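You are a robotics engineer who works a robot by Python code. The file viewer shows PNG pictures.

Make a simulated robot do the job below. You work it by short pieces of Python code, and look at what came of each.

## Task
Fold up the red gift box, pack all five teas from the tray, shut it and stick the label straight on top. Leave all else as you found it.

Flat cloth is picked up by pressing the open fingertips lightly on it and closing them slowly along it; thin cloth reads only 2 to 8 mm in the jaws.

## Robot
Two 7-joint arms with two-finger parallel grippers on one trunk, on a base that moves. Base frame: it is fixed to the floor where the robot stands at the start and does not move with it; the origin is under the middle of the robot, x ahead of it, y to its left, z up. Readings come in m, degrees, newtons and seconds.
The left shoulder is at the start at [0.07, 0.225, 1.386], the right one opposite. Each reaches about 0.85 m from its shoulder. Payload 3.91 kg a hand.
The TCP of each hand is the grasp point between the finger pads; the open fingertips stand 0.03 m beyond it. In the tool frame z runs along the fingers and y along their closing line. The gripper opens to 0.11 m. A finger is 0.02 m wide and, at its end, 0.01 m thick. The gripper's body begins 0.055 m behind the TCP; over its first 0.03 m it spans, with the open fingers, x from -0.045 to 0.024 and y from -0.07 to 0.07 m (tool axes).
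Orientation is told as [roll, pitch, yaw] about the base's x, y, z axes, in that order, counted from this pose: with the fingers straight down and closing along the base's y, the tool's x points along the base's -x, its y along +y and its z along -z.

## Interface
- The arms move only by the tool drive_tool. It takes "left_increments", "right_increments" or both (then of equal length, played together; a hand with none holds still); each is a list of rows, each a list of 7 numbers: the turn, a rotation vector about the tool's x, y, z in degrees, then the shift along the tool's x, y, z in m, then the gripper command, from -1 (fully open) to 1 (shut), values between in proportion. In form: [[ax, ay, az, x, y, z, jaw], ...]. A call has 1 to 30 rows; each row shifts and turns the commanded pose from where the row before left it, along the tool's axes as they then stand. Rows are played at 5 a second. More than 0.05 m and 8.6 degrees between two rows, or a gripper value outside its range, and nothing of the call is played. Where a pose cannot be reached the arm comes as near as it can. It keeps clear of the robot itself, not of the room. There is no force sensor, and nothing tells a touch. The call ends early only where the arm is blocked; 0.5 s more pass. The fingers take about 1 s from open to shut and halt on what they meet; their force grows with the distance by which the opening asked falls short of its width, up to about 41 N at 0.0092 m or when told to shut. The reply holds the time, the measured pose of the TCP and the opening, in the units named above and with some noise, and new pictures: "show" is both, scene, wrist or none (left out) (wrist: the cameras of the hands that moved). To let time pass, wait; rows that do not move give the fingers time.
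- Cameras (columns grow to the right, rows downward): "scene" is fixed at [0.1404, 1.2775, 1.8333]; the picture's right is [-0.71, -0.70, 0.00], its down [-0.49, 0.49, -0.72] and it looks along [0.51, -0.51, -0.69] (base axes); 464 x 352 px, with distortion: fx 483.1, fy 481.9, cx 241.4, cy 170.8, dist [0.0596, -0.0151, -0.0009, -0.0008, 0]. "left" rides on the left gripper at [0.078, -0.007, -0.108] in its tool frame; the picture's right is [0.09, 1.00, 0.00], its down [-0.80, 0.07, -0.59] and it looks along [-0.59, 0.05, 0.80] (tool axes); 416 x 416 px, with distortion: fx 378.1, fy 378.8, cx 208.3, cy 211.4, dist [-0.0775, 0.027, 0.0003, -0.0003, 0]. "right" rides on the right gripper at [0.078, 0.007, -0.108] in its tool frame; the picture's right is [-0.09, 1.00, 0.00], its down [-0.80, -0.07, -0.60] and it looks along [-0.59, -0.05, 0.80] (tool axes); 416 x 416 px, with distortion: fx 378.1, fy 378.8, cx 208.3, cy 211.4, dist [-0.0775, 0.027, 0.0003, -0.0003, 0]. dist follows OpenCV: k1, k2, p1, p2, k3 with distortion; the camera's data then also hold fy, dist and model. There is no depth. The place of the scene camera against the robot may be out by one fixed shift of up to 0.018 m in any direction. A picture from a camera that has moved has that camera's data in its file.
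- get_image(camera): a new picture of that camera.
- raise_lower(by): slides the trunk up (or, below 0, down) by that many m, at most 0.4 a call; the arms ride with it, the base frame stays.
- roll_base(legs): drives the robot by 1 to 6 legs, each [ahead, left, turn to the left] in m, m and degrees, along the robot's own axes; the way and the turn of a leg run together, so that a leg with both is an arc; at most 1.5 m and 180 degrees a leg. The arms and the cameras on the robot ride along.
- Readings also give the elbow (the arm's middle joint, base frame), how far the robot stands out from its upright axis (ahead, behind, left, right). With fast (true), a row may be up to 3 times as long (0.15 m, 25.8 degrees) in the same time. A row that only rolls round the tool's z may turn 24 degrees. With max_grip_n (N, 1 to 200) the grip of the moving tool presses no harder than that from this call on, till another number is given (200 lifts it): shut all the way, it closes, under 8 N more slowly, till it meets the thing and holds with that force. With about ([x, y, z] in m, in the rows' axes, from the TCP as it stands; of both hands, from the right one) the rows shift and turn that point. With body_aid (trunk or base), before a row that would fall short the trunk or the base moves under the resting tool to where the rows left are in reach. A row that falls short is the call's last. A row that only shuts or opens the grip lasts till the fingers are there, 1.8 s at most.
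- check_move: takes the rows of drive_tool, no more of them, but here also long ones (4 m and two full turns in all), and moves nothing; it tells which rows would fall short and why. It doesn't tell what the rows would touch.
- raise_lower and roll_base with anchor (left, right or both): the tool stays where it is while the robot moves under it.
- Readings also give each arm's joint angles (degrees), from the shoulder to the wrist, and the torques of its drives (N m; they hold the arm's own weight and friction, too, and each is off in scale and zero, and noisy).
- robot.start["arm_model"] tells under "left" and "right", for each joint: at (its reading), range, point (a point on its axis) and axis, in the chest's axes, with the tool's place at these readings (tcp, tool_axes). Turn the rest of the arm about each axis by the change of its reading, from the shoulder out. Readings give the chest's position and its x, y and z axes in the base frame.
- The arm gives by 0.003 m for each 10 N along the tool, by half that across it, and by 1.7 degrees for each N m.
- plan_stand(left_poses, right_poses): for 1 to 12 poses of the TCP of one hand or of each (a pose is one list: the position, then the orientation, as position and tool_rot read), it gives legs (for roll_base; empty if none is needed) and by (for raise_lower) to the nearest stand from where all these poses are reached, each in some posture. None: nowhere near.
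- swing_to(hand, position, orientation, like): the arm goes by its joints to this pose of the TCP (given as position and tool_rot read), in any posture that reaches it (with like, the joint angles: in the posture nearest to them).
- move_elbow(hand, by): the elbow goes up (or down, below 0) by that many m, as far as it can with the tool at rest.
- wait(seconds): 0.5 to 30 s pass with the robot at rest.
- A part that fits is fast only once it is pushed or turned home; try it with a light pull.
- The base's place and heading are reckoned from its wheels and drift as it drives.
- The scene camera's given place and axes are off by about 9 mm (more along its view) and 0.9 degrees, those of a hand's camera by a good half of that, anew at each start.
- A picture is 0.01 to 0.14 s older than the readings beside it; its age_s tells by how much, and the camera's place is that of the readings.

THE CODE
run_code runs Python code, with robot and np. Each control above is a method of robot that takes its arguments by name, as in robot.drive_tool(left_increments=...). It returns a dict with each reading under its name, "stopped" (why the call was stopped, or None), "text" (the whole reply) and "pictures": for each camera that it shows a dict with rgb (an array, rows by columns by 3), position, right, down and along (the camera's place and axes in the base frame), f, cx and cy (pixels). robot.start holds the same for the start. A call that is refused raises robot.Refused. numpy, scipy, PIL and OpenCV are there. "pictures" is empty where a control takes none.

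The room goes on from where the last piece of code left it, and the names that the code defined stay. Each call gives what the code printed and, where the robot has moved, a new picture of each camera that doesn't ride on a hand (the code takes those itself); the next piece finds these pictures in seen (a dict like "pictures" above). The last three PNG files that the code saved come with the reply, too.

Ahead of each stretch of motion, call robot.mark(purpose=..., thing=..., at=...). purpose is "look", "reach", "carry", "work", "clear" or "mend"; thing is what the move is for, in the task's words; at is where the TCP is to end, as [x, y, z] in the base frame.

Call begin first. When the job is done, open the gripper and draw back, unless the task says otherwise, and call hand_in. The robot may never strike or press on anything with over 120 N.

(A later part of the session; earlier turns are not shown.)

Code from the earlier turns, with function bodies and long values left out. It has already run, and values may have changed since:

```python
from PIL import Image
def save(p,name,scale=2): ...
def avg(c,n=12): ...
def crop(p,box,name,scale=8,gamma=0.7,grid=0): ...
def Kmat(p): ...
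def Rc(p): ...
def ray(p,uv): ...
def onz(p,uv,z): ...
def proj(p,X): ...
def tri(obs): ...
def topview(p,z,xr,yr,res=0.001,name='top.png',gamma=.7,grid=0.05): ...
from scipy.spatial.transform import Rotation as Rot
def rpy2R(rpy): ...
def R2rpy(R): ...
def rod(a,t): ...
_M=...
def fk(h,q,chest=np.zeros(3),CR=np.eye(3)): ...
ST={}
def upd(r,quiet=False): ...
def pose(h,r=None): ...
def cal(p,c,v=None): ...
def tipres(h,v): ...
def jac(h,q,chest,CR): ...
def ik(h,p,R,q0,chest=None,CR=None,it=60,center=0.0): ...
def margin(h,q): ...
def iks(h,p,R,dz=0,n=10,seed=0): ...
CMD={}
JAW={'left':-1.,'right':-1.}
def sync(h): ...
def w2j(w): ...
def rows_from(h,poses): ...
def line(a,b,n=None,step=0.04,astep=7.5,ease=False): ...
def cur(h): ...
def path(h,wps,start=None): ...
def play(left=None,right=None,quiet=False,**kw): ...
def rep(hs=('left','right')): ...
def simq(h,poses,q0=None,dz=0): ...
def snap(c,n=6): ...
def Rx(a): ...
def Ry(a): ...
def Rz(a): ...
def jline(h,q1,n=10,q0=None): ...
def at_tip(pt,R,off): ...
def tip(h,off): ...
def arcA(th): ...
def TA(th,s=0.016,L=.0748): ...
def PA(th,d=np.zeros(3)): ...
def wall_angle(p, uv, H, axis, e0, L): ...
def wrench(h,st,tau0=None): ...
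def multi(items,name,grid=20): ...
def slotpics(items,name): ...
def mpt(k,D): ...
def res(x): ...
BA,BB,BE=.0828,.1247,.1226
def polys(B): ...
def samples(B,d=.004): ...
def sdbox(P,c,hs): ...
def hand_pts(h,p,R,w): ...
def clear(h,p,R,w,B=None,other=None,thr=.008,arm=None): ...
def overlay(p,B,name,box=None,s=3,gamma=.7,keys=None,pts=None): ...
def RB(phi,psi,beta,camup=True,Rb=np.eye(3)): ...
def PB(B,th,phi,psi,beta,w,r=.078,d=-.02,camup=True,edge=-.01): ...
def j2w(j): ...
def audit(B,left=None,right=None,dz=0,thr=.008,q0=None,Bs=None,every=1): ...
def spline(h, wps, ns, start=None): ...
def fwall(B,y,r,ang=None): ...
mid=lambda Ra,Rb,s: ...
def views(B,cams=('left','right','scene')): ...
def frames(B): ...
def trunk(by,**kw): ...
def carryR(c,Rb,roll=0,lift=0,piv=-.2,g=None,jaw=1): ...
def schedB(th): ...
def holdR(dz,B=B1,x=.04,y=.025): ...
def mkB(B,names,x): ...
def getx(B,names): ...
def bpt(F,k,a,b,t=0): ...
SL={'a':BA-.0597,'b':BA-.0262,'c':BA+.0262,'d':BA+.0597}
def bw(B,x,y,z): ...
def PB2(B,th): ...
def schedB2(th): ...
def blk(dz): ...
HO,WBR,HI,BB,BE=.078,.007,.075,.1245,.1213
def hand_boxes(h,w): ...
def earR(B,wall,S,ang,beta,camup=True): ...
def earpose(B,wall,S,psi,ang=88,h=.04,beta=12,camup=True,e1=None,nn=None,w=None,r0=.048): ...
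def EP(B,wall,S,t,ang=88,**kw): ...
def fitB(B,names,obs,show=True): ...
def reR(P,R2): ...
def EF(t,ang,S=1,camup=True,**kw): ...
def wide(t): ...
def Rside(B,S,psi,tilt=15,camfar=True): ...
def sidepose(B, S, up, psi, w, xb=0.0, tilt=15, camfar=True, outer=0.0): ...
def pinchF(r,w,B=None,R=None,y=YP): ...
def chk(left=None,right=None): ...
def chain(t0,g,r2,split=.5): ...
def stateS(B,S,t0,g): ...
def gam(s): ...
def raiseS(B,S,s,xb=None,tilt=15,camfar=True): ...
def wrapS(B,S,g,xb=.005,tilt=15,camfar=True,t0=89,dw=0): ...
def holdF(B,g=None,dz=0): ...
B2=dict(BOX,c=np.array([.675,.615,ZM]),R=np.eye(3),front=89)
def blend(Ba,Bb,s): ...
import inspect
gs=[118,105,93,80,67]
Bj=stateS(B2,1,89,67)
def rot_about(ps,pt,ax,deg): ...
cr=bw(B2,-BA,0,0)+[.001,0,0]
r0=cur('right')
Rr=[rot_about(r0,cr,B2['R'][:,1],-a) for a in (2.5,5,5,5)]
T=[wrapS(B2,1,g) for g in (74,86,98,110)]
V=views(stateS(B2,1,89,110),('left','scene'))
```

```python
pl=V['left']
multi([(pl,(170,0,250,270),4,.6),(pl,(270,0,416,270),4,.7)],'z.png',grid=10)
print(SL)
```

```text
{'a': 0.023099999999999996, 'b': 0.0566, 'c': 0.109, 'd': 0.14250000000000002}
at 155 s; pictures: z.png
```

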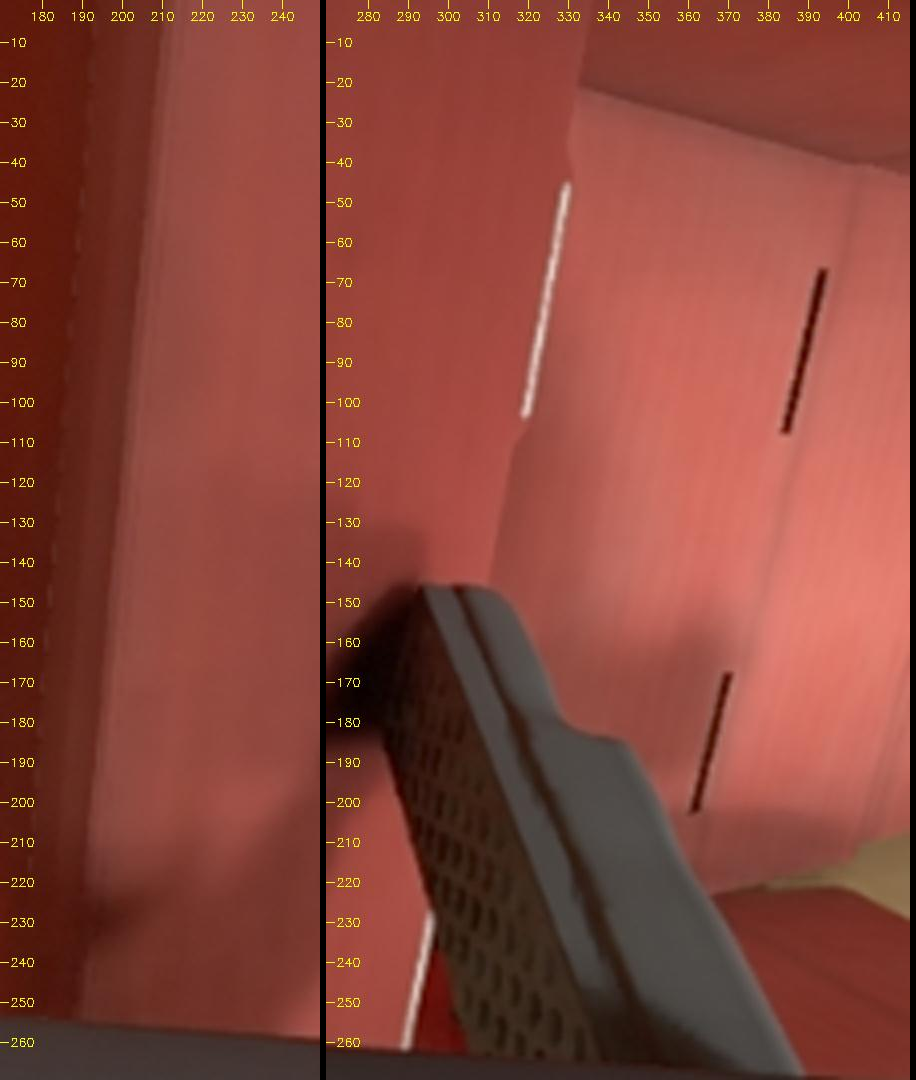

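```python
vs=-(BB-.007)
obs=[(pl,('floor',SL['d'],vs,.0012),(394,66.5)),(pl,('floor',SL['c'],vs,.0012),(384.3,107.8)),(pl,('floor',SL['b'],vs,.0012),(370.2,167.5)),(pl,('floor',SL['a'],vs,.0012),(361.3,202.5)),
 (pl,('floor',(2*BA-.001,-.1),(2*BA-.001,.1)),(335,21.5)),(pl,('floor',(2*BA-.001,-.1),(2*BA-.001,.1)),(390,37))]
Bf=fitB(stateS(B2,1,89,105),['x','y','yaw'],obs)
Bf2=fitB(stateS(B2,1,89,105),['x','y','yaw','roll'],obs)
obs2=[(pl,('outL',(HO,-.07),(HO,.07)),u) for u in [(192,15),(186,100),(180,195)]]+[(pl,('inL',(0,-.07),(0,.07)),u) for u in [(210,5),(202,100),(194.5,195)]]
obs2+=[(pl,('inL',(HI+.0035,-.07),(HI+.0035,.07)),u) for u in [(330,45.5),(319.3,103.8),(296,228),(289.2,262)]]
obs2+=[(pl,('floor',(0,BB),(.1,BB)),u) for u in [(101,20),(101,120),(102,225)]]
Bg=fitB(stateS(B2,1,89,105),['y','yaw','outL','brL','inL'],obs2)
F=frames(Bg);o,u,v,n,_=F['inL']
for uv in [(330,45.5),(319.3,103.8),(296,228)]:
    d=ray(pl,uv);t=((o-pl['position'])@n)/(d@n);X=pl['position']+t*d;print(((X-o)@u).round(4),((X-o)@v).round(4))
overlay(pl,Bg,'l.png',s=3);
```

```text
{'x': 670.1, 'y': 611.5, 'yaw': -0.1} res [-0.4, -0.4, -0.1, 0.2, 0.2, 0.9, 0.7, 1.3, -0.2, -1.7]
{'x': 670.5, 'y': 606.2, 'yaw': -0.6, 'roll': 1.6} res [-0.5, 0.5, -0.2, 0.3, 0.1, -0.0, 0.5, -0.0, -0.3, -0.7]
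{'y': 611.2, 'yaw': -0.7, 'outL': 89.4, 'brL': 11.0, 'inL': 93.6} res [-0.1, -0.1, 0.4, -0.1, -0.1, 0.2, 0.6, 0.2, -0.3, -0.6, -0.2, 0.0, 0.2]
0.0792 0.0546
0.0787 0.0299
0.0781 -0.0309
at 155 s; pictures: l.png
```

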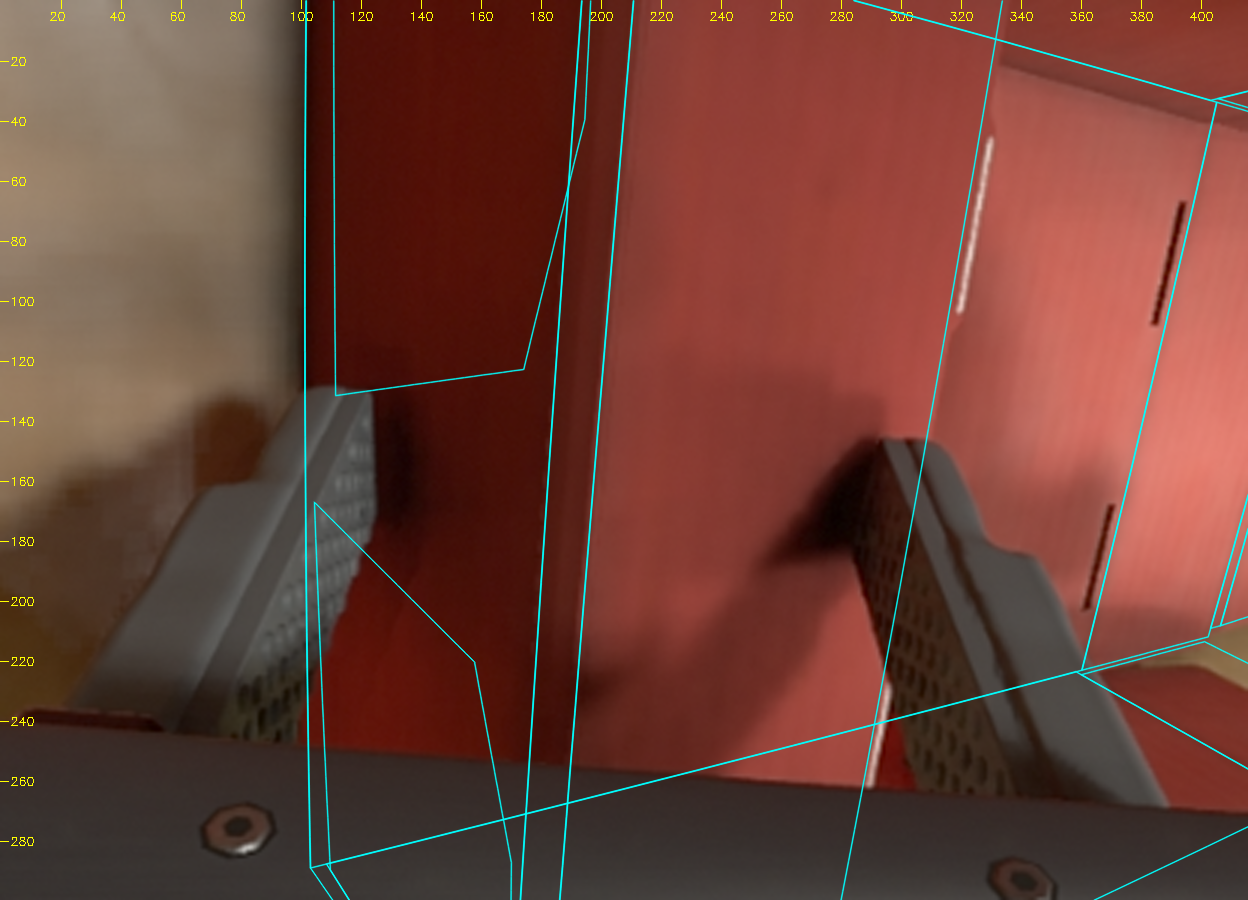

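```python
T=[wrapS(B2,1,g) for g in (116,122)]
play(left=T)
print('cmd w',j2w(T[-1][2]))
pl=snap('left',5)
overlay(pl,dict(Bg,brL=25,inL=94),'l.png',s=3);
```

```text
t155.5 left [0.6739 0.7226 0.8793] [29.0, 13.7, -173.3] w 0.0649 err mm [ 1.9 -0.9 10.1] deg [-1.4 -0.5 -0.1] q [43, 50, -81, 101, -34, -19, -61]
cmd w 0.05994122819340378
at 156 s; pictures: scene, l.png
```

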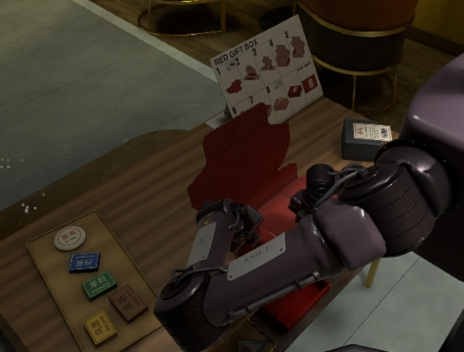

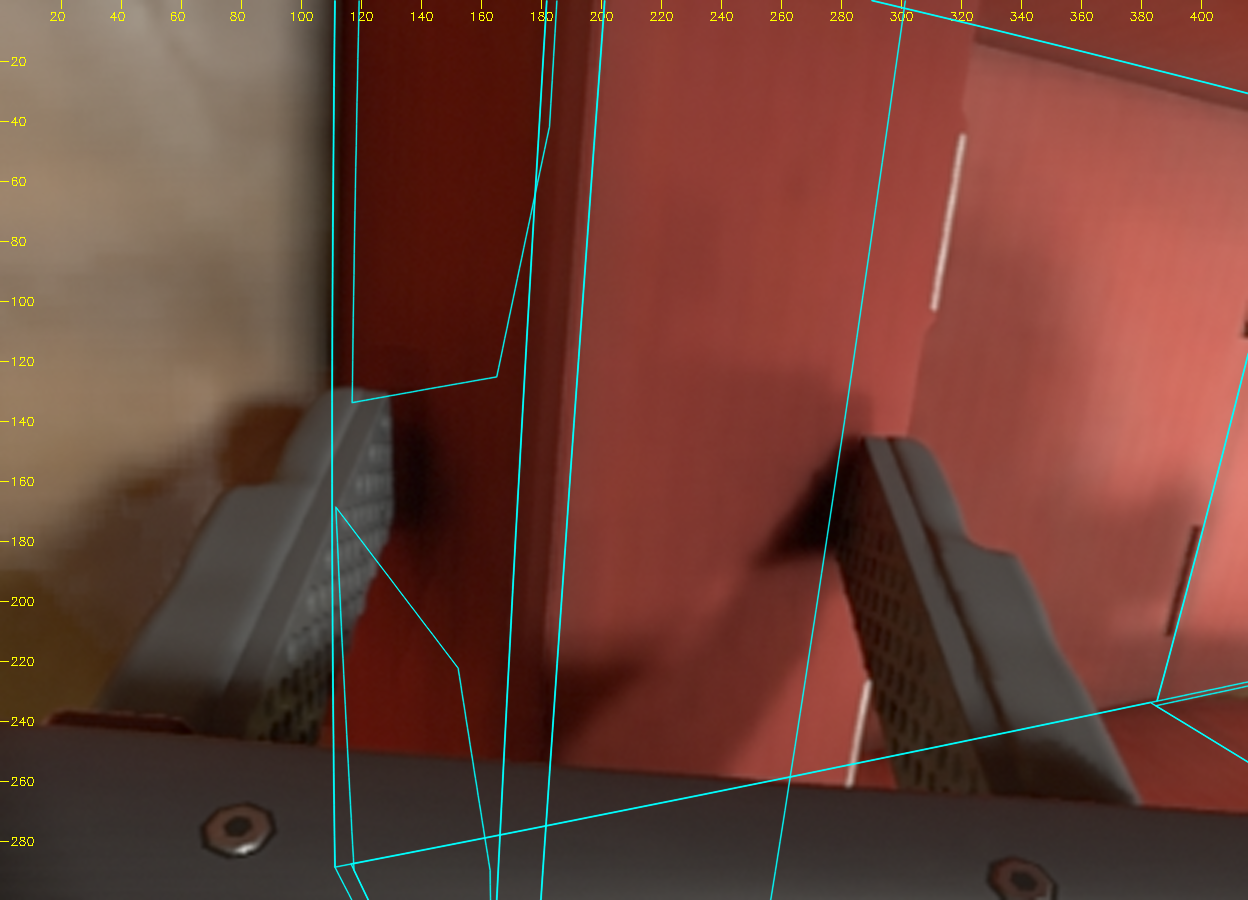

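```python
ps=snap('scene',6)
a=overlay(V['scene'],B2,None,(170,90,310,230),4,keys=['lid','tuck','flapL','flapR','beR','back'])
b=overlay(ps,B2,None,(170,90,310,230),4,keys=['lid','tuck','flapL','flapR','beR','back'])
Image.fromarray(np.hstack([a,b])).save('s.png')
obs2=[(pl,('inL',(0,-.07),(0,.07)),u) for u in [(197,10),(190,100),(183,200)]]
obs2+=[(pl,('inL',(HI+.0035,-.07),(HI+.0035,.07)),u) for u in [(320.5,45),(311,102.5),(289,227),(282.5,262)]]
obs2+=[(pl,('floor',(0,BB),(.1,BB)),u) for u in [(110,20),(110,120)]]
Bg=fitB(Bg,['y','brL','inL'],obs2)
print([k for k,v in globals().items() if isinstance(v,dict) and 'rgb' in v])
print(ST['left_joint torques'] if 'left_joint torques' in ST else [k for k in ST])
```

```text
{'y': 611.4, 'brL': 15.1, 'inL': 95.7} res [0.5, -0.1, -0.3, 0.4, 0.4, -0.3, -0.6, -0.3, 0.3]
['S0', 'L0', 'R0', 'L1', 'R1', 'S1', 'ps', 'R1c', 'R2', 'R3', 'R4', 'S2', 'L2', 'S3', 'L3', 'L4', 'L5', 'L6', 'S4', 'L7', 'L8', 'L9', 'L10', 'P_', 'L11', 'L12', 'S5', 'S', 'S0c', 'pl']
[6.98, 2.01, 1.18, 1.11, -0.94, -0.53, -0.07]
at 156 s; pictures: s.png
```

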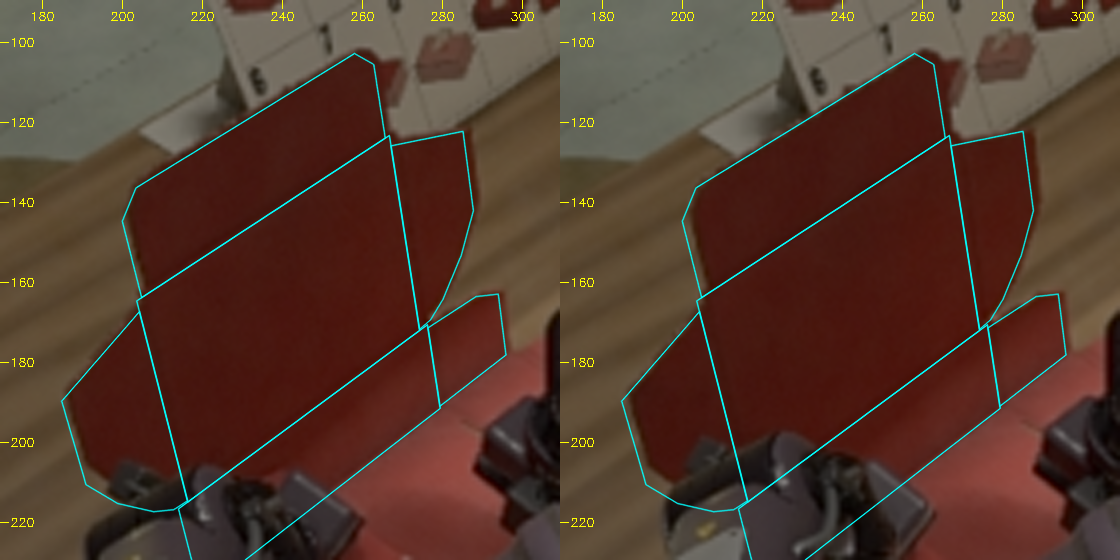

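```python
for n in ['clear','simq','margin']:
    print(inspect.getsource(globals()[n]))
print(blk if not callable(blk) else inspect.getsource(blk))
print(cur('right')[1].round(2))
print([(j['range']) for j in robot.start['arm_model']['right']['joints']] if 'joints' in robot.start['arm_model']['right'] else robot.start['arm_model']['right'].keys())
```

```text
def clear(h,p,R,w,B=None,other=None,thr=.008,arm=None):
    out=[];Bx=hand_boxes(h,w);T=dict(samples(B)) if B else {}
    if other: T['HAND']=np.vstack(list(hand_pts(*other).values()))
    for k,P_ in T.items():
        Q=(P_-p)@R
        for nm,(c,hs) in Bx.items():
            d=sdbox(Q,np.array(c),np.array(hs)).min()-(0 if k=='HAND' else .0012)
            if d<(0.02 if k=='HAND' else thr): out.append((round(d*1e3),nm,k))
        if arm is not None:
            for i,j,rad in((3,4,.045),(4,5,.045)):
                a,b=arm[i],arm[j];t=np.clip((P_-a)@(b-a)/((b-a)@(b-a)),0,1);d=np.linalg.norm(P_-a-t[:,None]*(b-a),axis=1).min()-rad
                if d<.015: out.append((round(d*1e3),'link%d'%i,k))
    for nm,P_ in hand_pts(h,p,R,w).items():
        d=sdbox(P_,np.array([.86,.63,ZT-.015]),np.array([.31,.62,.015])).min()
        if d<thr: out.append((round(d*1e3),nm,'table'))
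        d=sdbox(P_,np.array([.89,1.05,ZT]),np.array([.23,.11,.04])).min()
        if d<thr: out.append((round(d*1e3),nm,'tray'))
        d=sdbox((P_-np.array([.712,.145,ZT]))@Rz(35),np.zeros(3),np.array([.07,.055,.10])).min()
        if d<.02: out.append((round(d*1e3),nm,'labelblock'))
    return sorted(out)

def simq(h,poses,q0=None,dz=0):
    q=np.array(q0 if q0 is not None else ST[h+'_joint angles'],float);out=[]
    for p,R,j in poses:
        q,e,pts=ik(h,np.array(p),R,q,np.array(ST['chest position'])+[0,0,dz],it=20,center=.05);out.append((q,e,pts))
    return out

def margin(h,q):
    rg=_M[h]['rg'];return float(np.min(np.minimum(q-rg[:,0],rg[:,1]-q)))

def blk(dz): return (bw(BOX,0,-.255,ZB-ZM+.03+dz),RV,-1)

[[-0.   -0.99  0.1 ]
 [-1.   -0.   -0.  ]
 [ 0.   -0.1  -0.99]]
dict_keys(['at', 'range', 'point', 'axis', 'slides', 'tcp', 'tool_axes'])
at 156 s; pictures: none, as the robot has not moved
```

```python
print(_M['right']['rg'].tolist(),_M['left']['rg'].tolist())
def RY(beta,yaw=0):
    b=np.radians(beta);z=np.array([0,np.cos(b),-np.sin(b)]);x=np.array([0,-np.sin(b),-np.cos(b)])
    return Rz(yaw)@np.c_[x,np.cross(z,x),z]
def FP(B,x,y,h,beta,w,which,yaw=0):
    # pose from the leading inner tip edge of the near (-1) / far (+1) finger or the centre (0); x,y in the box frame
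    R=B['R']@RY(beta,yaw);P=bw(B,x,y,h)
    return (P-R@np.array([-.01,-which*w/2,.03]),R,w2j(w))
print(RY(90).round(2))
B3=dict(B2,front=84,back=77,outL=89.4,brL=15,inL=96)
c0=cur('right')
W=[FP(B3,-BA-.013,-.075,.035,84,.016,-1),FP(B3,-BA-.018,-.135,.042,68,.03,-1),FP(B3,-BA-.014,-.172,.046,58,.04,-1),
   FP(B3,-BA+.024,-.166,.046,55,.04,-1),FP(B3,-BA+.042,-.143,.046,55,.04,-1),FP(B3,-BA+.046,-.120,.046,55,.04,-1),FP(B3,-BA+.046,-.097,.046,55,.04,-1)]
T1=spline('right',W,[2,2,2,2,1,1,2])
W2=[FP(B3,-BA+.06,-.15,.06,60,.07,-1),FP(B3,-BA+.075,-.20,.085,62,.10,-1)]
T2=spline('right',W2,[2,2],start=T1[-1])
Bs=[dict(B3,feR=a,front=84) for a in (0,0,0,0,0,0,15,35,62,88,103,117,90,60,57,57)]
q=audit(B3,right=T1+T2,Bs=Bs,thr=.006);print(q)
for i,(qq,e,pts) in enumerate(simq('right',T1+T2)): print(i,qq.round().astype(int).tolist(),round(e,4))
```

```text
[[-66.0, 170.0], [-23.0, 147.0], [-147.0, 147.0], [2.0, 144.0], [-84.0, 84.0], [-115.0, 115.0], [-172.0, 172.0]] [[-66.0, 170.0], [-23.0, 147.0], [-147.0, 147.0], [2.0, 144.0], [-84.0, 84.0], [-115.0, 115.0], [-172.0, 172.0]]
[[ 0. -1.  0.]
 [-1.  0.  0.]
 [-0.  0. -1.]]
0 right e0.000  [(0, 'f+2', 'front'), (1, 'f+', 'front'), (3, 'f-', 'front'), (5, 'f-2', 'front')]
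1 right e0.000  [(4, 'f+2', 'front'), (5, 'f-', 'front'), (6, 'f+', 'front')]
2 right e0.000 [-21, -16, 4, 111, -12, -90, -86] []
3 right e0.053 [-15, -22, 19, 110, -2, -95, -113] []
4 right e0.053 [-9, -22, 24, 108, 19, -100, -136] []
5 right e0.031 [-4, -22, 28, 103, 33, -105, -150] []
6 right e0.016 [-1, -22, 28, 100, 36, -106, -152] [(5, 'f+', 'feR')]
7 right e0.012 [3, -22, 29, 95, 35, -106, -152] [(1, 'f+', 'feR')]
8 right e0.020 [5, -22, 27, 93, 37, -104, -150] [(-2, 'f+', 'feR')]
9 right e0.031 [5, -22, 23, 92, 41, -102, -151] [(-3, 'f+', 'feR')]
10 right e0.036 [4, -22, 21, 92, 45, -101, -153] [(-5, 'f+', 'feR'), (6, 'f+2', 'feR')]
11 right e0.039 [4, -22, 19, 91, 48, -101, -154] [(-3, 'f+', 'feR')]
12 right e0.006 [6, -22, 20, 91, 42, -102, -149] [(1, 'f+', 'feR')]
13 right e0.000 [8, -19, 21, 91, 37, -103, -143] [(-5, 'f+', 'feR')]
14 right e0.000 [10, -17, 23, 90, 32, -105, -140] []
15 right e0.000 [14, -14, 25, 89, 28, -107, -136] []
{'right': array([  13.60036365,  -14.15301611,   24.77876352,   88.59918923,
         27.7205616 , -107.07320357, -136.43037186])}
0 [-14, 6, -27, 106, -3, -88, -59] 0.0
1 [-18, -1, -15, 109, -7, -90, -68] 0.0
2 [-21, -16, 4, 111, -12, -90, -86] 0.0
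3 [-15, -22, 19, 110, -2, -95, -113] 0.0527
4 [-9, -22, 24, 108, 19, -100, -136] 0.0535
5 [-4, -22, 28, 103, 33, -105, -150] 0.031
6 [-1, -22, 28, 100, 36, -106, -152] 0.0161
7 [3, -22, 29, 95, 35, -106, -152] 0.0118
8 [5, -22, 27, 93, 37, -104, -150] 0.02
9 [5, -22, 23, 92, 41, -102, -151] 0.0311
10 [4, -22, 21, 92, 45, -101, -153] 0.0364
11 [4, -22, 19, 91, 48, -101, -154] 0.0385
12 [6, -22, 20, 91, 42, -102, -149] 0.0055
13 [8, -19, 21, 91, 37, -103, -143] 0.0
14 [10, -17, 23, 90, 32, -105, -140] 0.0
15 [14, -14, 25, 89, 28, -107, -136] 0.0
at 156 s; pictures: none, as the robot has not moved
```

```python
print(chk(right=T1+T2))
for ps_ in (T1[5],T1[-1],FP(B3,BA+.02,-.178,.045,50,.11,1,10),FP(B3,0,-.10,.045,50,.11,0)):
    print(iks('right',ps_[0],ps_[1]))
print(ST['right_elbow'] if 'right_elbow' in ST else [k for k in ST if 'elbow' in k])
```

```text
right hand would fall short: row 6, 7, 8, 9, 10, 11, 12 (row 6: the arm would meet the robot's body; short by 0.011 m and 3.0 degrees; another posture of the arm reaches the last pose; with body_aid the robot looks for a place from which the rows are in reach)
False
[(array([ 26.16561513,  64.82996906, -63.54731306, 101.59704262,
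       -47.43630575,   0.92123291,  20.77070478]), 36.56369424751412, array([0.38894872, 0.13040401, 1.22885976])), (array([  6.84494449,  56.63265503, -35.68661947,  99.65894651,
       -60.11262565,  -6.21413139,  13.24567309]), 23.887374352696185, array([0.35429085, 0.14974855, 1.18240966]))]
[(array([ 42.47202412,  51.52006917, -77.09086996,  91.55387616,
       -46.01901041,   2.72447344,  27.16865435]), 37.98098959125354, array([0.45662664, 0.17267919, 1.20831504])), (array([ 22.87083584,  44.33903126, -46.77994301,  88.70564791,
       -61.24640554,  -7.67210154,  16.17563782]), 22.753594462688184, array([0.41670702, 0.19566366, 1.15245802]))]
[(array([ 51.97579028,  43.09391369, -77.99249844,  57.61308477,
       -62.95260069,  25.57809356,  -0.7425421 ]), 21.04739931292992, array([0.5021487 , 0.20540919, 1.21453461])), (array([  31.37004153,  -15.10170173,   63.56806619,   63.31658   ,
        -46.35541397, -108.64774421,  -96.53688732]), 6.352255792563042, array([0.47365131, 0.45676073, 1.10826289])), (array([  29.77834383,   -3.50771064,   20.99571814,   51.25253794,
         75.95325934, -113.57001538,  168.1408287 ]), 1.429984618422381, array([0.47877719, 0.40716487, 1.10383213]))]
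[(array([ 43.7093361 ,  50.53190446, -78.64664192,  85.8279768 ,
       -43.57784403,  10.88688138,  24.57072139]), 40.422155971438315, array([0.46200257, 0.17635119, 1.20819998])), (array([ 34.00949762,  48.0815002 , -63.39976713,  84.30743603,
       -51.74471965,   6.24323935,  18.57525998]), 32.25528035352604, array([0.44382806, 0.18397808, 1.18208687])), (array([ 25.24481023,  43.70460791, -48.23522614,  82.47723924,
       -60.02624228,   0.14423519,  12.46637328]), 23.973757720025816, array([0.42563102, 0.19854452, 1.15444233]))]
[0.2909, 0.3503, 1.0601]
at 156 s; pictures: scene
```

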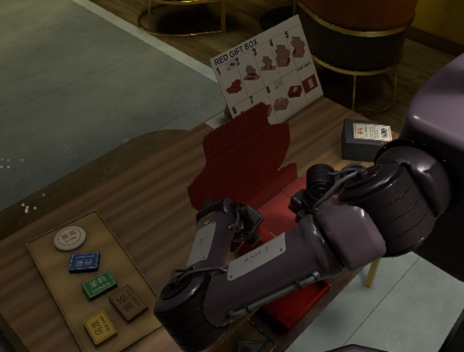

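```python
def selfmotion(h,q,p,R,dirn,n=40):
    chest=np.array(ST['chest position']);CR=np.array(ST['chest axes']).T;out=[];prev=None
    for i in range(n):
        pp,RR,J,pts=jac(h,q,chest,CR);ns=np.linalg.svd(J)[2][-1]
        if prev is None:
            e=jac(h,q+ns,chest,CR)[3][3]-pts[3];ns*=np.sign(e[2])*dirn
        else: ns*=np.sign(ns@prev)
        prev=ns;q,e,pts=ik(h,p,R,q+ns*8,it=10);out.append((q,pts[3],e))
    return out
sm=selfmotion('right',np.array(ST['right_joint angles'],float),*pose('right'),1,20)
for q,el,e in sm[::2]: print(q.round().astype(int).tolist(),el.round(3),round(e,4))
q0=sm[7][0]
for i,(qq,e,pts) in enumerate(simq('right',T1+T2,q0=q0)): print(i,qq.round().astype(int).tolist(),round(e,4),pts[3].round(2),pts[5].round(2))
```

```text
[-7, 11, -39, 103, -4, -86, -45] [0.296 0.347 1.058] 0.0001
[-6, 11, -36, 102, -16, -86, -35] [0.299 0.347 1.058] 0.0
[-5, 11, -35, 101, -28, -86, -24] [0.305 0.348 1.057] 0.0
[-4, 10, -33, 100, -40, -85, -14] [0.313 0.35  1.057] 0.0
[-2, 10, -32, 99, -52, -85, -3] [0.323 0.352 1.057] 0.0
[1, 10, -33, 97, -63, -84, 8] [0.337 0.353 1.057] 0.0
[5, 10, -34, 95, -73, -82, 19] [0.355 0.351 1.06 ] 0.0
[9, 12, -39, 93, -80, -79, 30] [0.378 0.343 1.065] 0.0
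[16, 16, -47, 92, -83, -73, 40] [0.407 0.328 1.076] 0.0
[23, 19, -56, 93, -82, -66, 48] [0.437 0.313 1.092] 0.0
0 [-10, 3, -18, 103, -52, -88, -19] 0.0 [0.28 0.38 1.06] [0.58 0.55 1.05]
1 [-14, -6, -3, 105, -54, -91, -33] 0.0 [0.26 0.43 1.06] [0.59 0.5  1.05]
2 [-15, -21, 16, 107, -56, -92, -54] 0.0 [0.26 0.49 1.08] [0.59 0.44 1.05]
3 [-10, -22, 31, 110, -34, -97, -91] 0.1014 [0.28 0.5  1.07] [0.59 0.34 1.06]
4 [-7, -22, 33, 109, -5, -100, -120] 0.1001 [0.29 0.5  1.07] [0.59 0.29 1.06]
5 [-3, -22, 32, 105, 21, -105, -142] 0.0616 [0.31 0.5  1.07] [0.6  0.28 1.04]
6 [-1, -22, 29, 100, 31, -106, -149] 0.0289 [0.33 0.5  1.07] [0.61 0.3  1.03]
7 [3, -22, 30, 96, 34, -106, -150] 0.0166 [0.35 0.5  1.07] [0.63 0.3  1.03]
8 [5, -22, 27, 93, 36, -104, -150] 0.022 [0.35 0.5  1.08] [0.65 0.32 1.03]
9 [5, -22, 24, 92, 41, -102, -151] 0.032 [0.35 0.5  1.08] [0.66 0.34 1.03]
10 [4, -22, 21, 92, 45, -101, -152] 0.0369 [0.35 0.5  1.08] [0.66 0.35 1.03]
11 [4, -22, 19, 91, 48, -101, -154] 0.0387 [0.35 0.5  1.08] [0.66 0.36 1.03]
12 [6, -22, 20, 91, 42, -102, -148] 0.0056 [0.36 0.5  1.08] [0.67 0.36 1.03]
13 [8, -19, 21, 91, 37, -103, -143] 0.0 [0.37 0.49 1.07] [0.68 0.34 1.05]
14 [10, -17, 23, 90, 32, -105, -140] 0.0 [0.38 0.47 1.07] [0.7  0.32 1.06]
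15 [14, -14, 25, 89, 28, -107, -136] 0.0 [0.4  0.46 1.07] [0.71 0.3  1.08]
at 156 s; pictures: none, as the robot has not moved
```

```python
sm=selfmotion('right',np.array(ST['right_joint angles'],float),*pose('right'),1,36)
for i in range(16,36,2):
    q,el,e=sm[i];S_=simq('right',T1+T2,q0=q)
    print(i,q.round().astype(int).tolist(),el.round(3),round(e,4),'path: emax %.3f'%max(s[1] for s in S_),'margin %.0f'%min(margin('right',s[0]) for s in S_),S_[5][0].round().astype(int).tolist())
print(ST['left_elbow'],ST['chest position'])
```

```text
16 [16, 16, -47, 92, -83, -73, 40] [0.407 0.328 1.076] 0.0 path: emax 0.009 margin 1 [16, 62, -50, 101, -53, -2, 17]
18 [23, 19, -56, 93, -82, -66, 48] [0.437 0.313 1.092] 0.0 path: emax 0.000 margin 2 [19, 63, -54, 101, -51, -1, 19]
20 [30, 22, -66, 93, -80, -59, 54] [0.467 0.302 1.112] 0.0 path: emax 0.000 margin 6 [25, 65, -63, 102, -48, 1, 21]
22 [38, 23, -76, 94, -77, -52, 59] [0.495 0.297 1.135] 0.0 path: emax 0.000 margin 9 [32, 66, -71, 102, -45, 2, 23]
24 [47, 23, -87, 95, -73, -46, 64] [0.522 0.296 1.161] 0.0 path: emax 0.000 margin 14 [39, 67, -80, 102, -42, 3, 24]
26 [55, 22, -97, 96, -69, -40, 69] [0.547 0.301 1.189] 0.0 path: emax 0.000 margin 18 [44, 67, -87, 103, -39, 4, 26]
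28 [63, 20, -107, 96, -64, -34, 75] [0.569 0.312 1.218] 0.0 path: emax 0.000 margin 22 [49, 67, -93, 103, -37, 5, 27]
30 [71, 17, -117, 97, -59, -29, 80] [0.587 0.329 1.249] 0.0 path: emax 0.000 margin 27 [53, 67, -98, 103, -35, 6, 28]
32 [78, 12, -126, 98, -53, -23, 86] [0.602 0.351 1.28 ] 0.0 path: emax 0.000 margin 26 [56, 67, -102, 103, -34, 6, 29]
34 [84, 6, -134, 99, -47, -18, 92] [0.611 0.38  1.311] 0.0 path: emax 0.000 margin 18 [59, 66, -105, 103, -33, 7, 30]
[0.4498, 1.0661, 1.2034] [0.2435, 0.6206, 1.3546]
at 156 s; pictures: none, as the robot has not moved
```

```python
robot.mark(purpose='reach',thing='right front ear of the gift box',at=T1[5][0].round(3).tolist())
r=robot.move_elbow(hand='right',by=0.07);upd(r,True);print(r['stopped'],r['text'][:200]);rep();print(ST['right_elbow'])
print(chk(right=T1+T2))
```

```text
None clock: 158.3
left_position: [0.674, 0.7245, 0.8742]
left_tool_rot: [27.6, 13.5, -173.3]
left_gripper_width: 0.0606
left_joint angles: [43.0, 49.4, -81.5, 100.5, -34.1, -19.8, -60.7]
left_joint torques
t158.3 left [0.674  0.7245 0.8742] [27.6, 13.5, -173.3] w 0.0606 err mm [2. 1. 5.] deg [-0.  -0.1  0.2] q [43, 49, -82, 100, -34, -20, -61]
t158.3 right [0.588  0.5832 0.8517] [-6.1, -0.3, 89.3] w 0.0025 err mm [-1.1 -1.8  0.7] deg [ 0.3 -0.1 -0.7] q [30, 23, -66, 95, -80, -58, 54]
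[0.4662, 0.2999, 1.1143]
every row is in reach
True
at 158 s; pictures: scene
```

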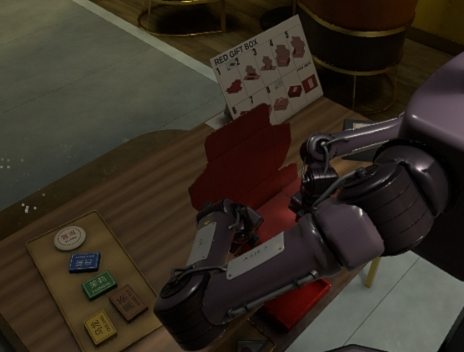

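```python
pl=snap('left',5);ps2=snap('scene',6)
overlay(pl,Bg,'l.png',s=3)
a=overlay(ps,B2,None,(170,90,310,230),4,keys=['lid','tuck','flapL','flapR','beR','back'])
b=overlay(ps2,B2,None,(170,90,310,230),4,keys=['lid','tuck','flapL','flapR','beR','back'])
Image.fromarray(np.hstack([a,b])).save('s.png')
```

```text
at 158 s; pictures: l.png, s.png
```

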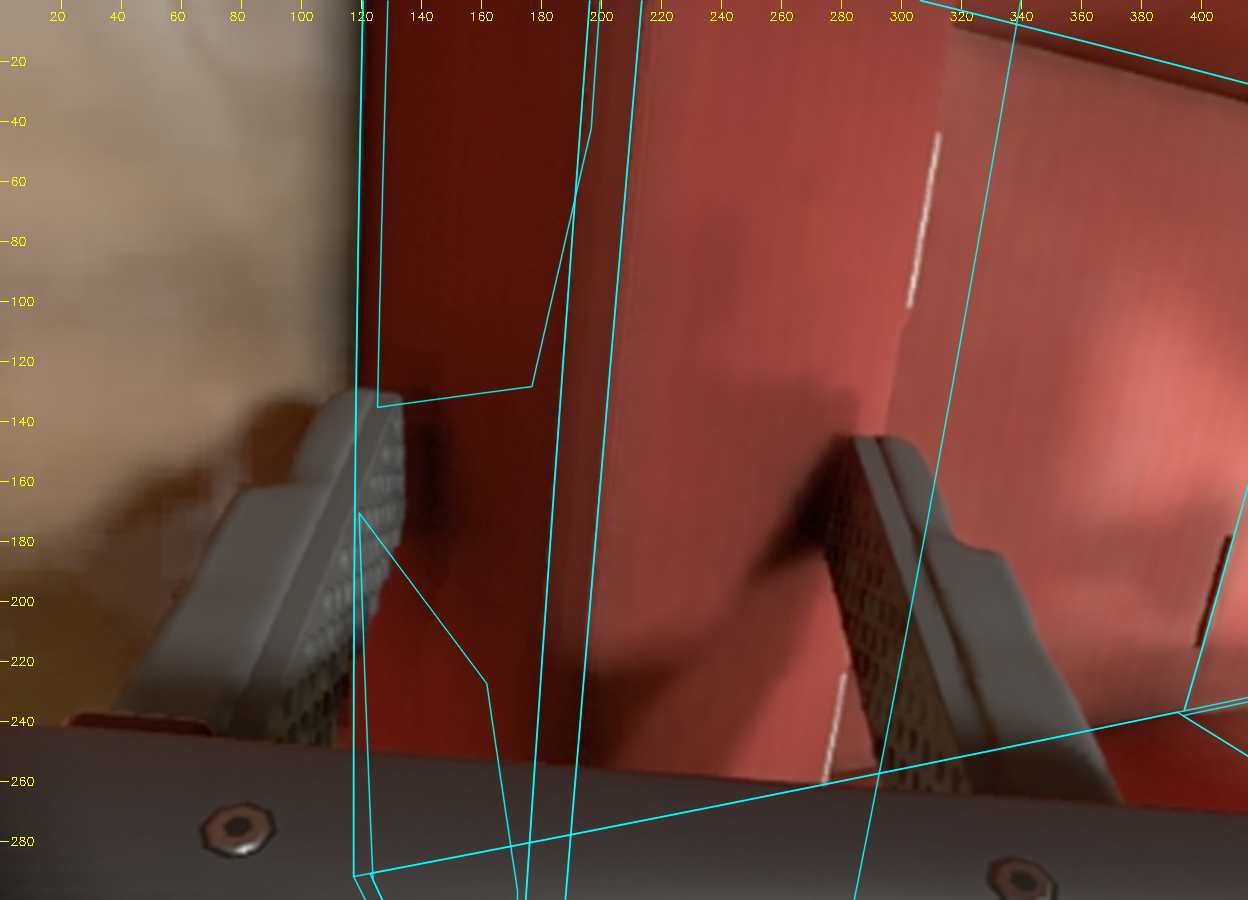

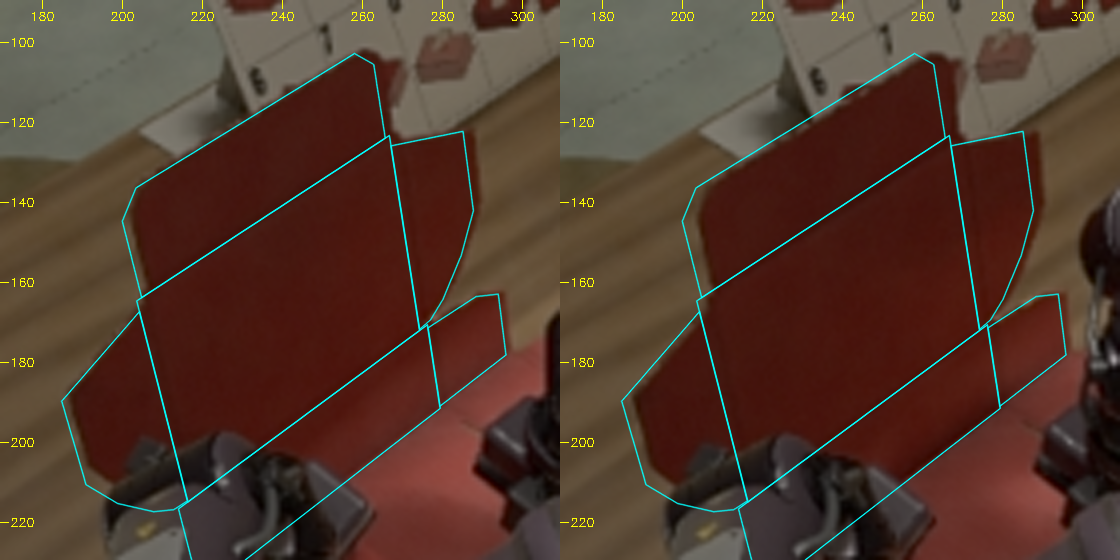

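```python
robot.mark(purpose='work',thing='left inner wall of the gift box',at=wrapS(B2,1,180)[0].round(3).tolist())
def stepwrap(gs,B=B2,S=1,h='left'):
    T=[wrapS(B,S,g) for g in gs];play(**{h:T});print('   g',gs[-1],'w excess mm %.1f'%((ST[h+'_gripper_width']-j2w(T[-1][2]))*1e3))
    return (ST[h+'_gripper_width']-j2w(T[-1][2]))*1e3
ex=stepwrap([124,126,128,130,132])
if ex>2.5:
    upd(robot.wait(seconds=2.5),True);rep(['left'])
pl=snap('left',5);ps3=snap('scene',6)
overlay(pl,dict(Bg,brL=35),'l.png',s=3)
a=overlay(ps2,B2,None,(170,90,310,230),4,keys=['lid','tuck','flapL','flapR','beR','back'])
b=overlay(ps3,B2,None,(170,90,310,230),4,keys=['lid','tuck','flapL','flapR','beR','back'])
Image.fromarray(np.hstack([a,b])).save('s.png')
```

```text
t159.7 left [0.6726 0.7249 0.8711] [23.2, 14.2, -174.1] w 0.0542 err mm [0.6 1.3 5.7] deg [-0.7 -0.4  0.4] q [44, 48, -82, 101, -37, -25, -59]
   g 132 w excess mm 1.8
at 160 s; pictures: scene, l.png, s.png
```

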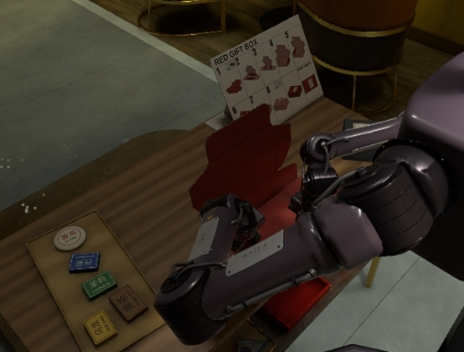

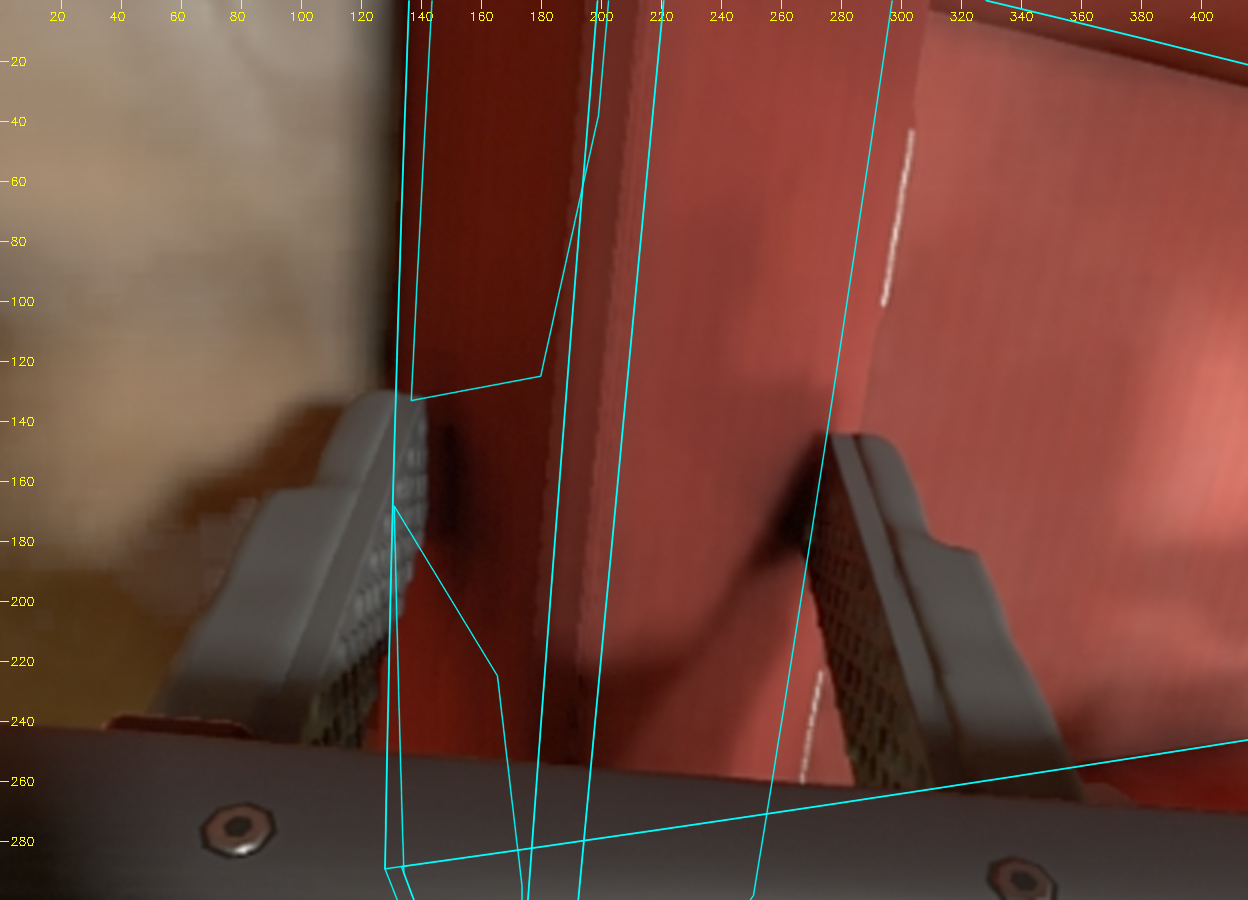

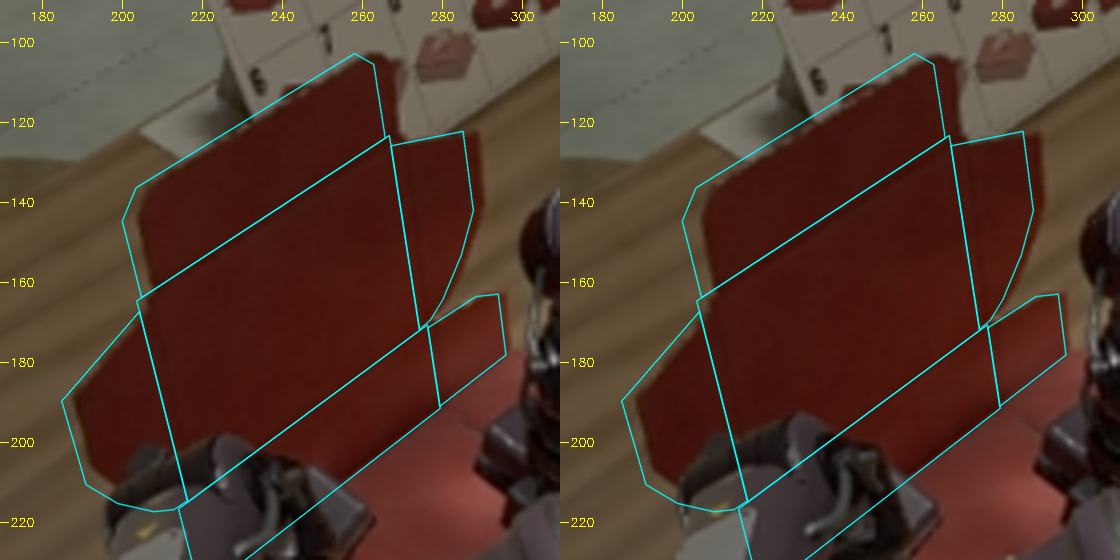

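```python
Tt=[wrapS(B2,1,g) for g in (140,150,160,170,180)]
audit(B2,left=Tt,Bs=[dict(stateS(B2,1,89,g),back=88) for g in (140,150,160,170,180)],thr=.004)
ex=stepwrap([135,138,141,144])
if ex<3: ex=stepwrap([147,150,153,156])
pl=snap('left',5);ps4=snap('scene',6)
overlay(pl,dict(Bg,brL=55),'l.png',s=3)
a=overlay(ps3,B2,None,(170,90,310,230),4,keys=['lid','tuck','flapL','flapR','beR','back'])
b=overlay(ps4,B2,None,(170,90,310,230),4,keys=['lid','tuck','flapL','flapR','beR','back'])
Image.fromarray(np.hstack([a,b])).save('s.png')
```

```text
0 left e0.000  [(-1, 'f+', 'inL'), (-1, 'f-', 'beL'), (-1, 'f-', 'outL'), (3, 'f-', 'feL')]
1 left e0.000  [(-1, 'f-', 'beL'), (0, 'f+', 'inL'), (0, 'f-', 'outL'), (2, 'f-', 'feL'), (3, 'f-2', 'feL')]
2 left e0.000  [(-1, 'f-', 'beL'), (0, 'f+', 'inL'), (0, 'f-', 'outL'), (1, 'f-', 'feL'), (2, 'f-2', 'beL'), (2, 'f-2', 'feL')]
3 left e0.000  [(-1, 'f-', 'beL'), (0, 'f+', 'inL'), (0, 'f-', 'feL'), (0, 'f-', 'outL'), (0, 'f-2', 'feL'), (1, 'f-2', 'beL')]
4 left e0.000  [(-2, 'f-', 'beL'), (-1, 'f-2', 'feL'), (0, 'f+', 'inL'), (0, 'f+2', 'brL'), (0, 'f+2', 'inL'), (0, 'f-', 'feL')]
t160.8 left [0.6727 0.7235 0.8706] [17.8, 14.9, -175.5] w 0.0481 err mm [ 0.7 -1.1  9.2] deg [-1.3 -0.6  0.4] q [45, 45, -83, 100, -41, -31, -57]
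   g 144 w excess mm 5.6
at 161 s; pictures: scene, l.png, s.png
```

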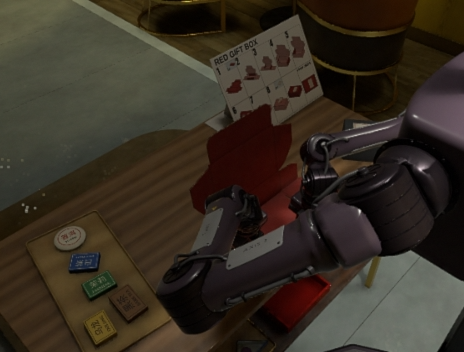

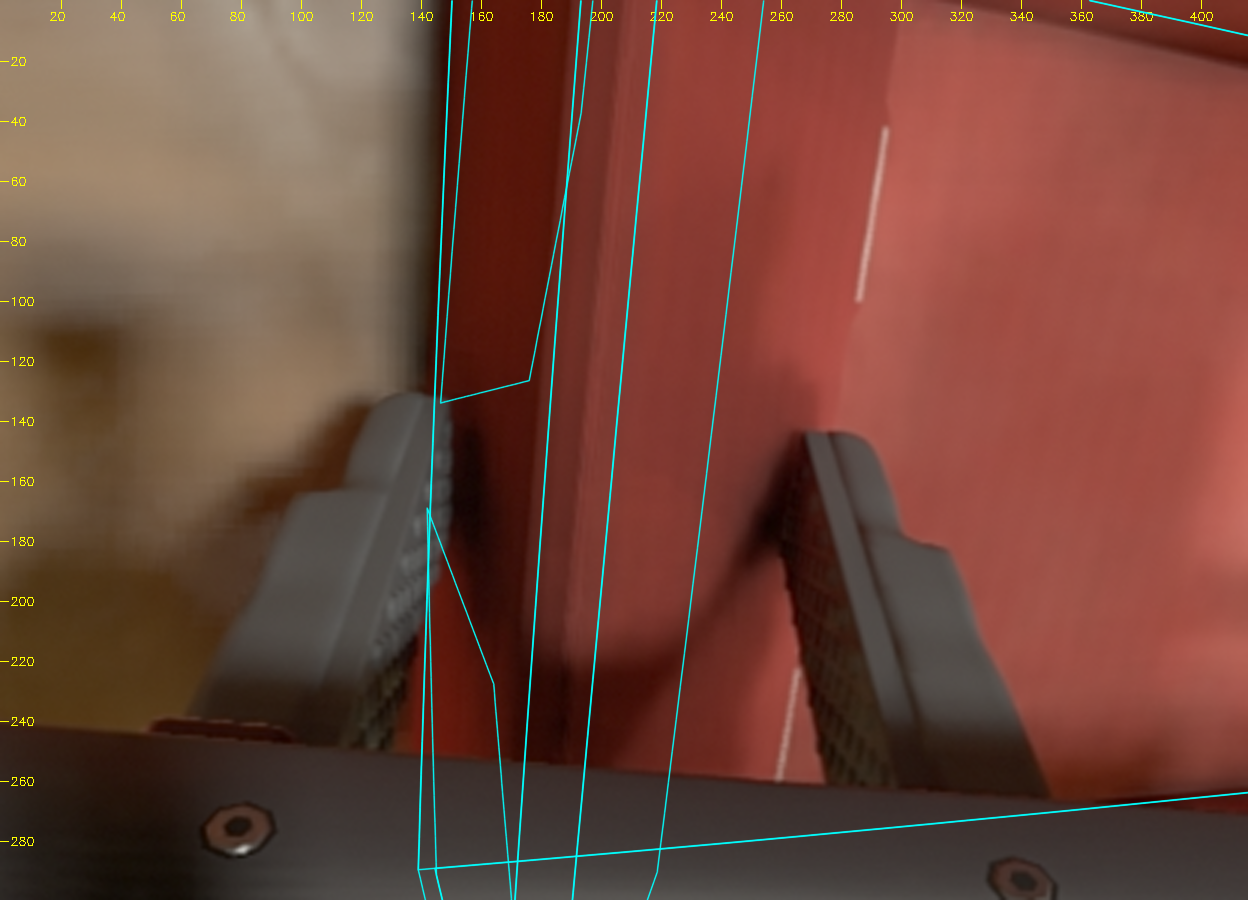

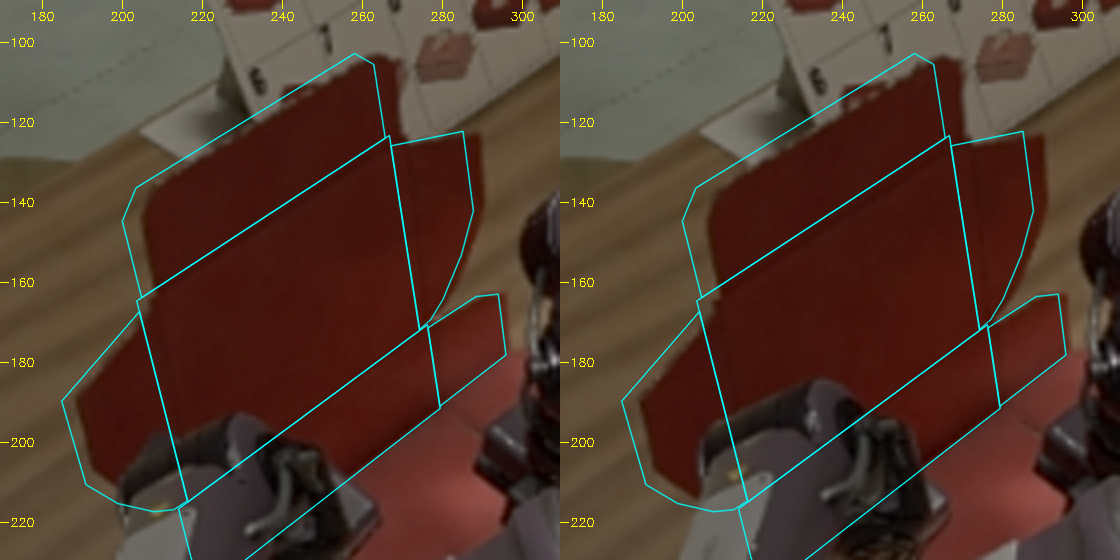

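```python
r0=cur('right')
Rr=[rot_about(r0,cr,B2['R'][:,1],a) for a in (1.8,3.5)]
play(right=Rr);B2['front']=87.5
for k in range(4):
    upd(robot.wait(seconds=1.5),True);ex=(ST['left_gripper_width']-j2w(JAW['left']))*1e3;print(round(ex,1),((pose('left')[0]-CMD['left'][0])*1e3).round(1))
    if ex<1.6: break
pl=snap('left',5);ps5=snap('scene',6)
overlay(pl,dict(Bg,brL=45),'l.png',s=3)
a=overlay(ps4,B2,None,(170,90,310,230),4,keys=['lid','tuck','flapL','flapR','beR','back'])
b=overlay(ps5,dict(B2,back=81),None,(170,90,310,230),4,keys=['lid','tuck','flapL','flapR','beR','back'])
Image.fromarray(np.hstack([a,b])).save('s.png')
```

```text
t162.1 right [0.5908 0.5829 0.853 ] [-2.7, -0.2, 89.5] w 0.0025 err mm [-1.3 -2.1  1.9] deg [ 0.2 -0.2 -0.5] q [34, 22, -69, 92, -82, -52, 56]
0.6 [3.  0.1 4.1]
at 164 s; pictures: scene, l.png, s.png
```

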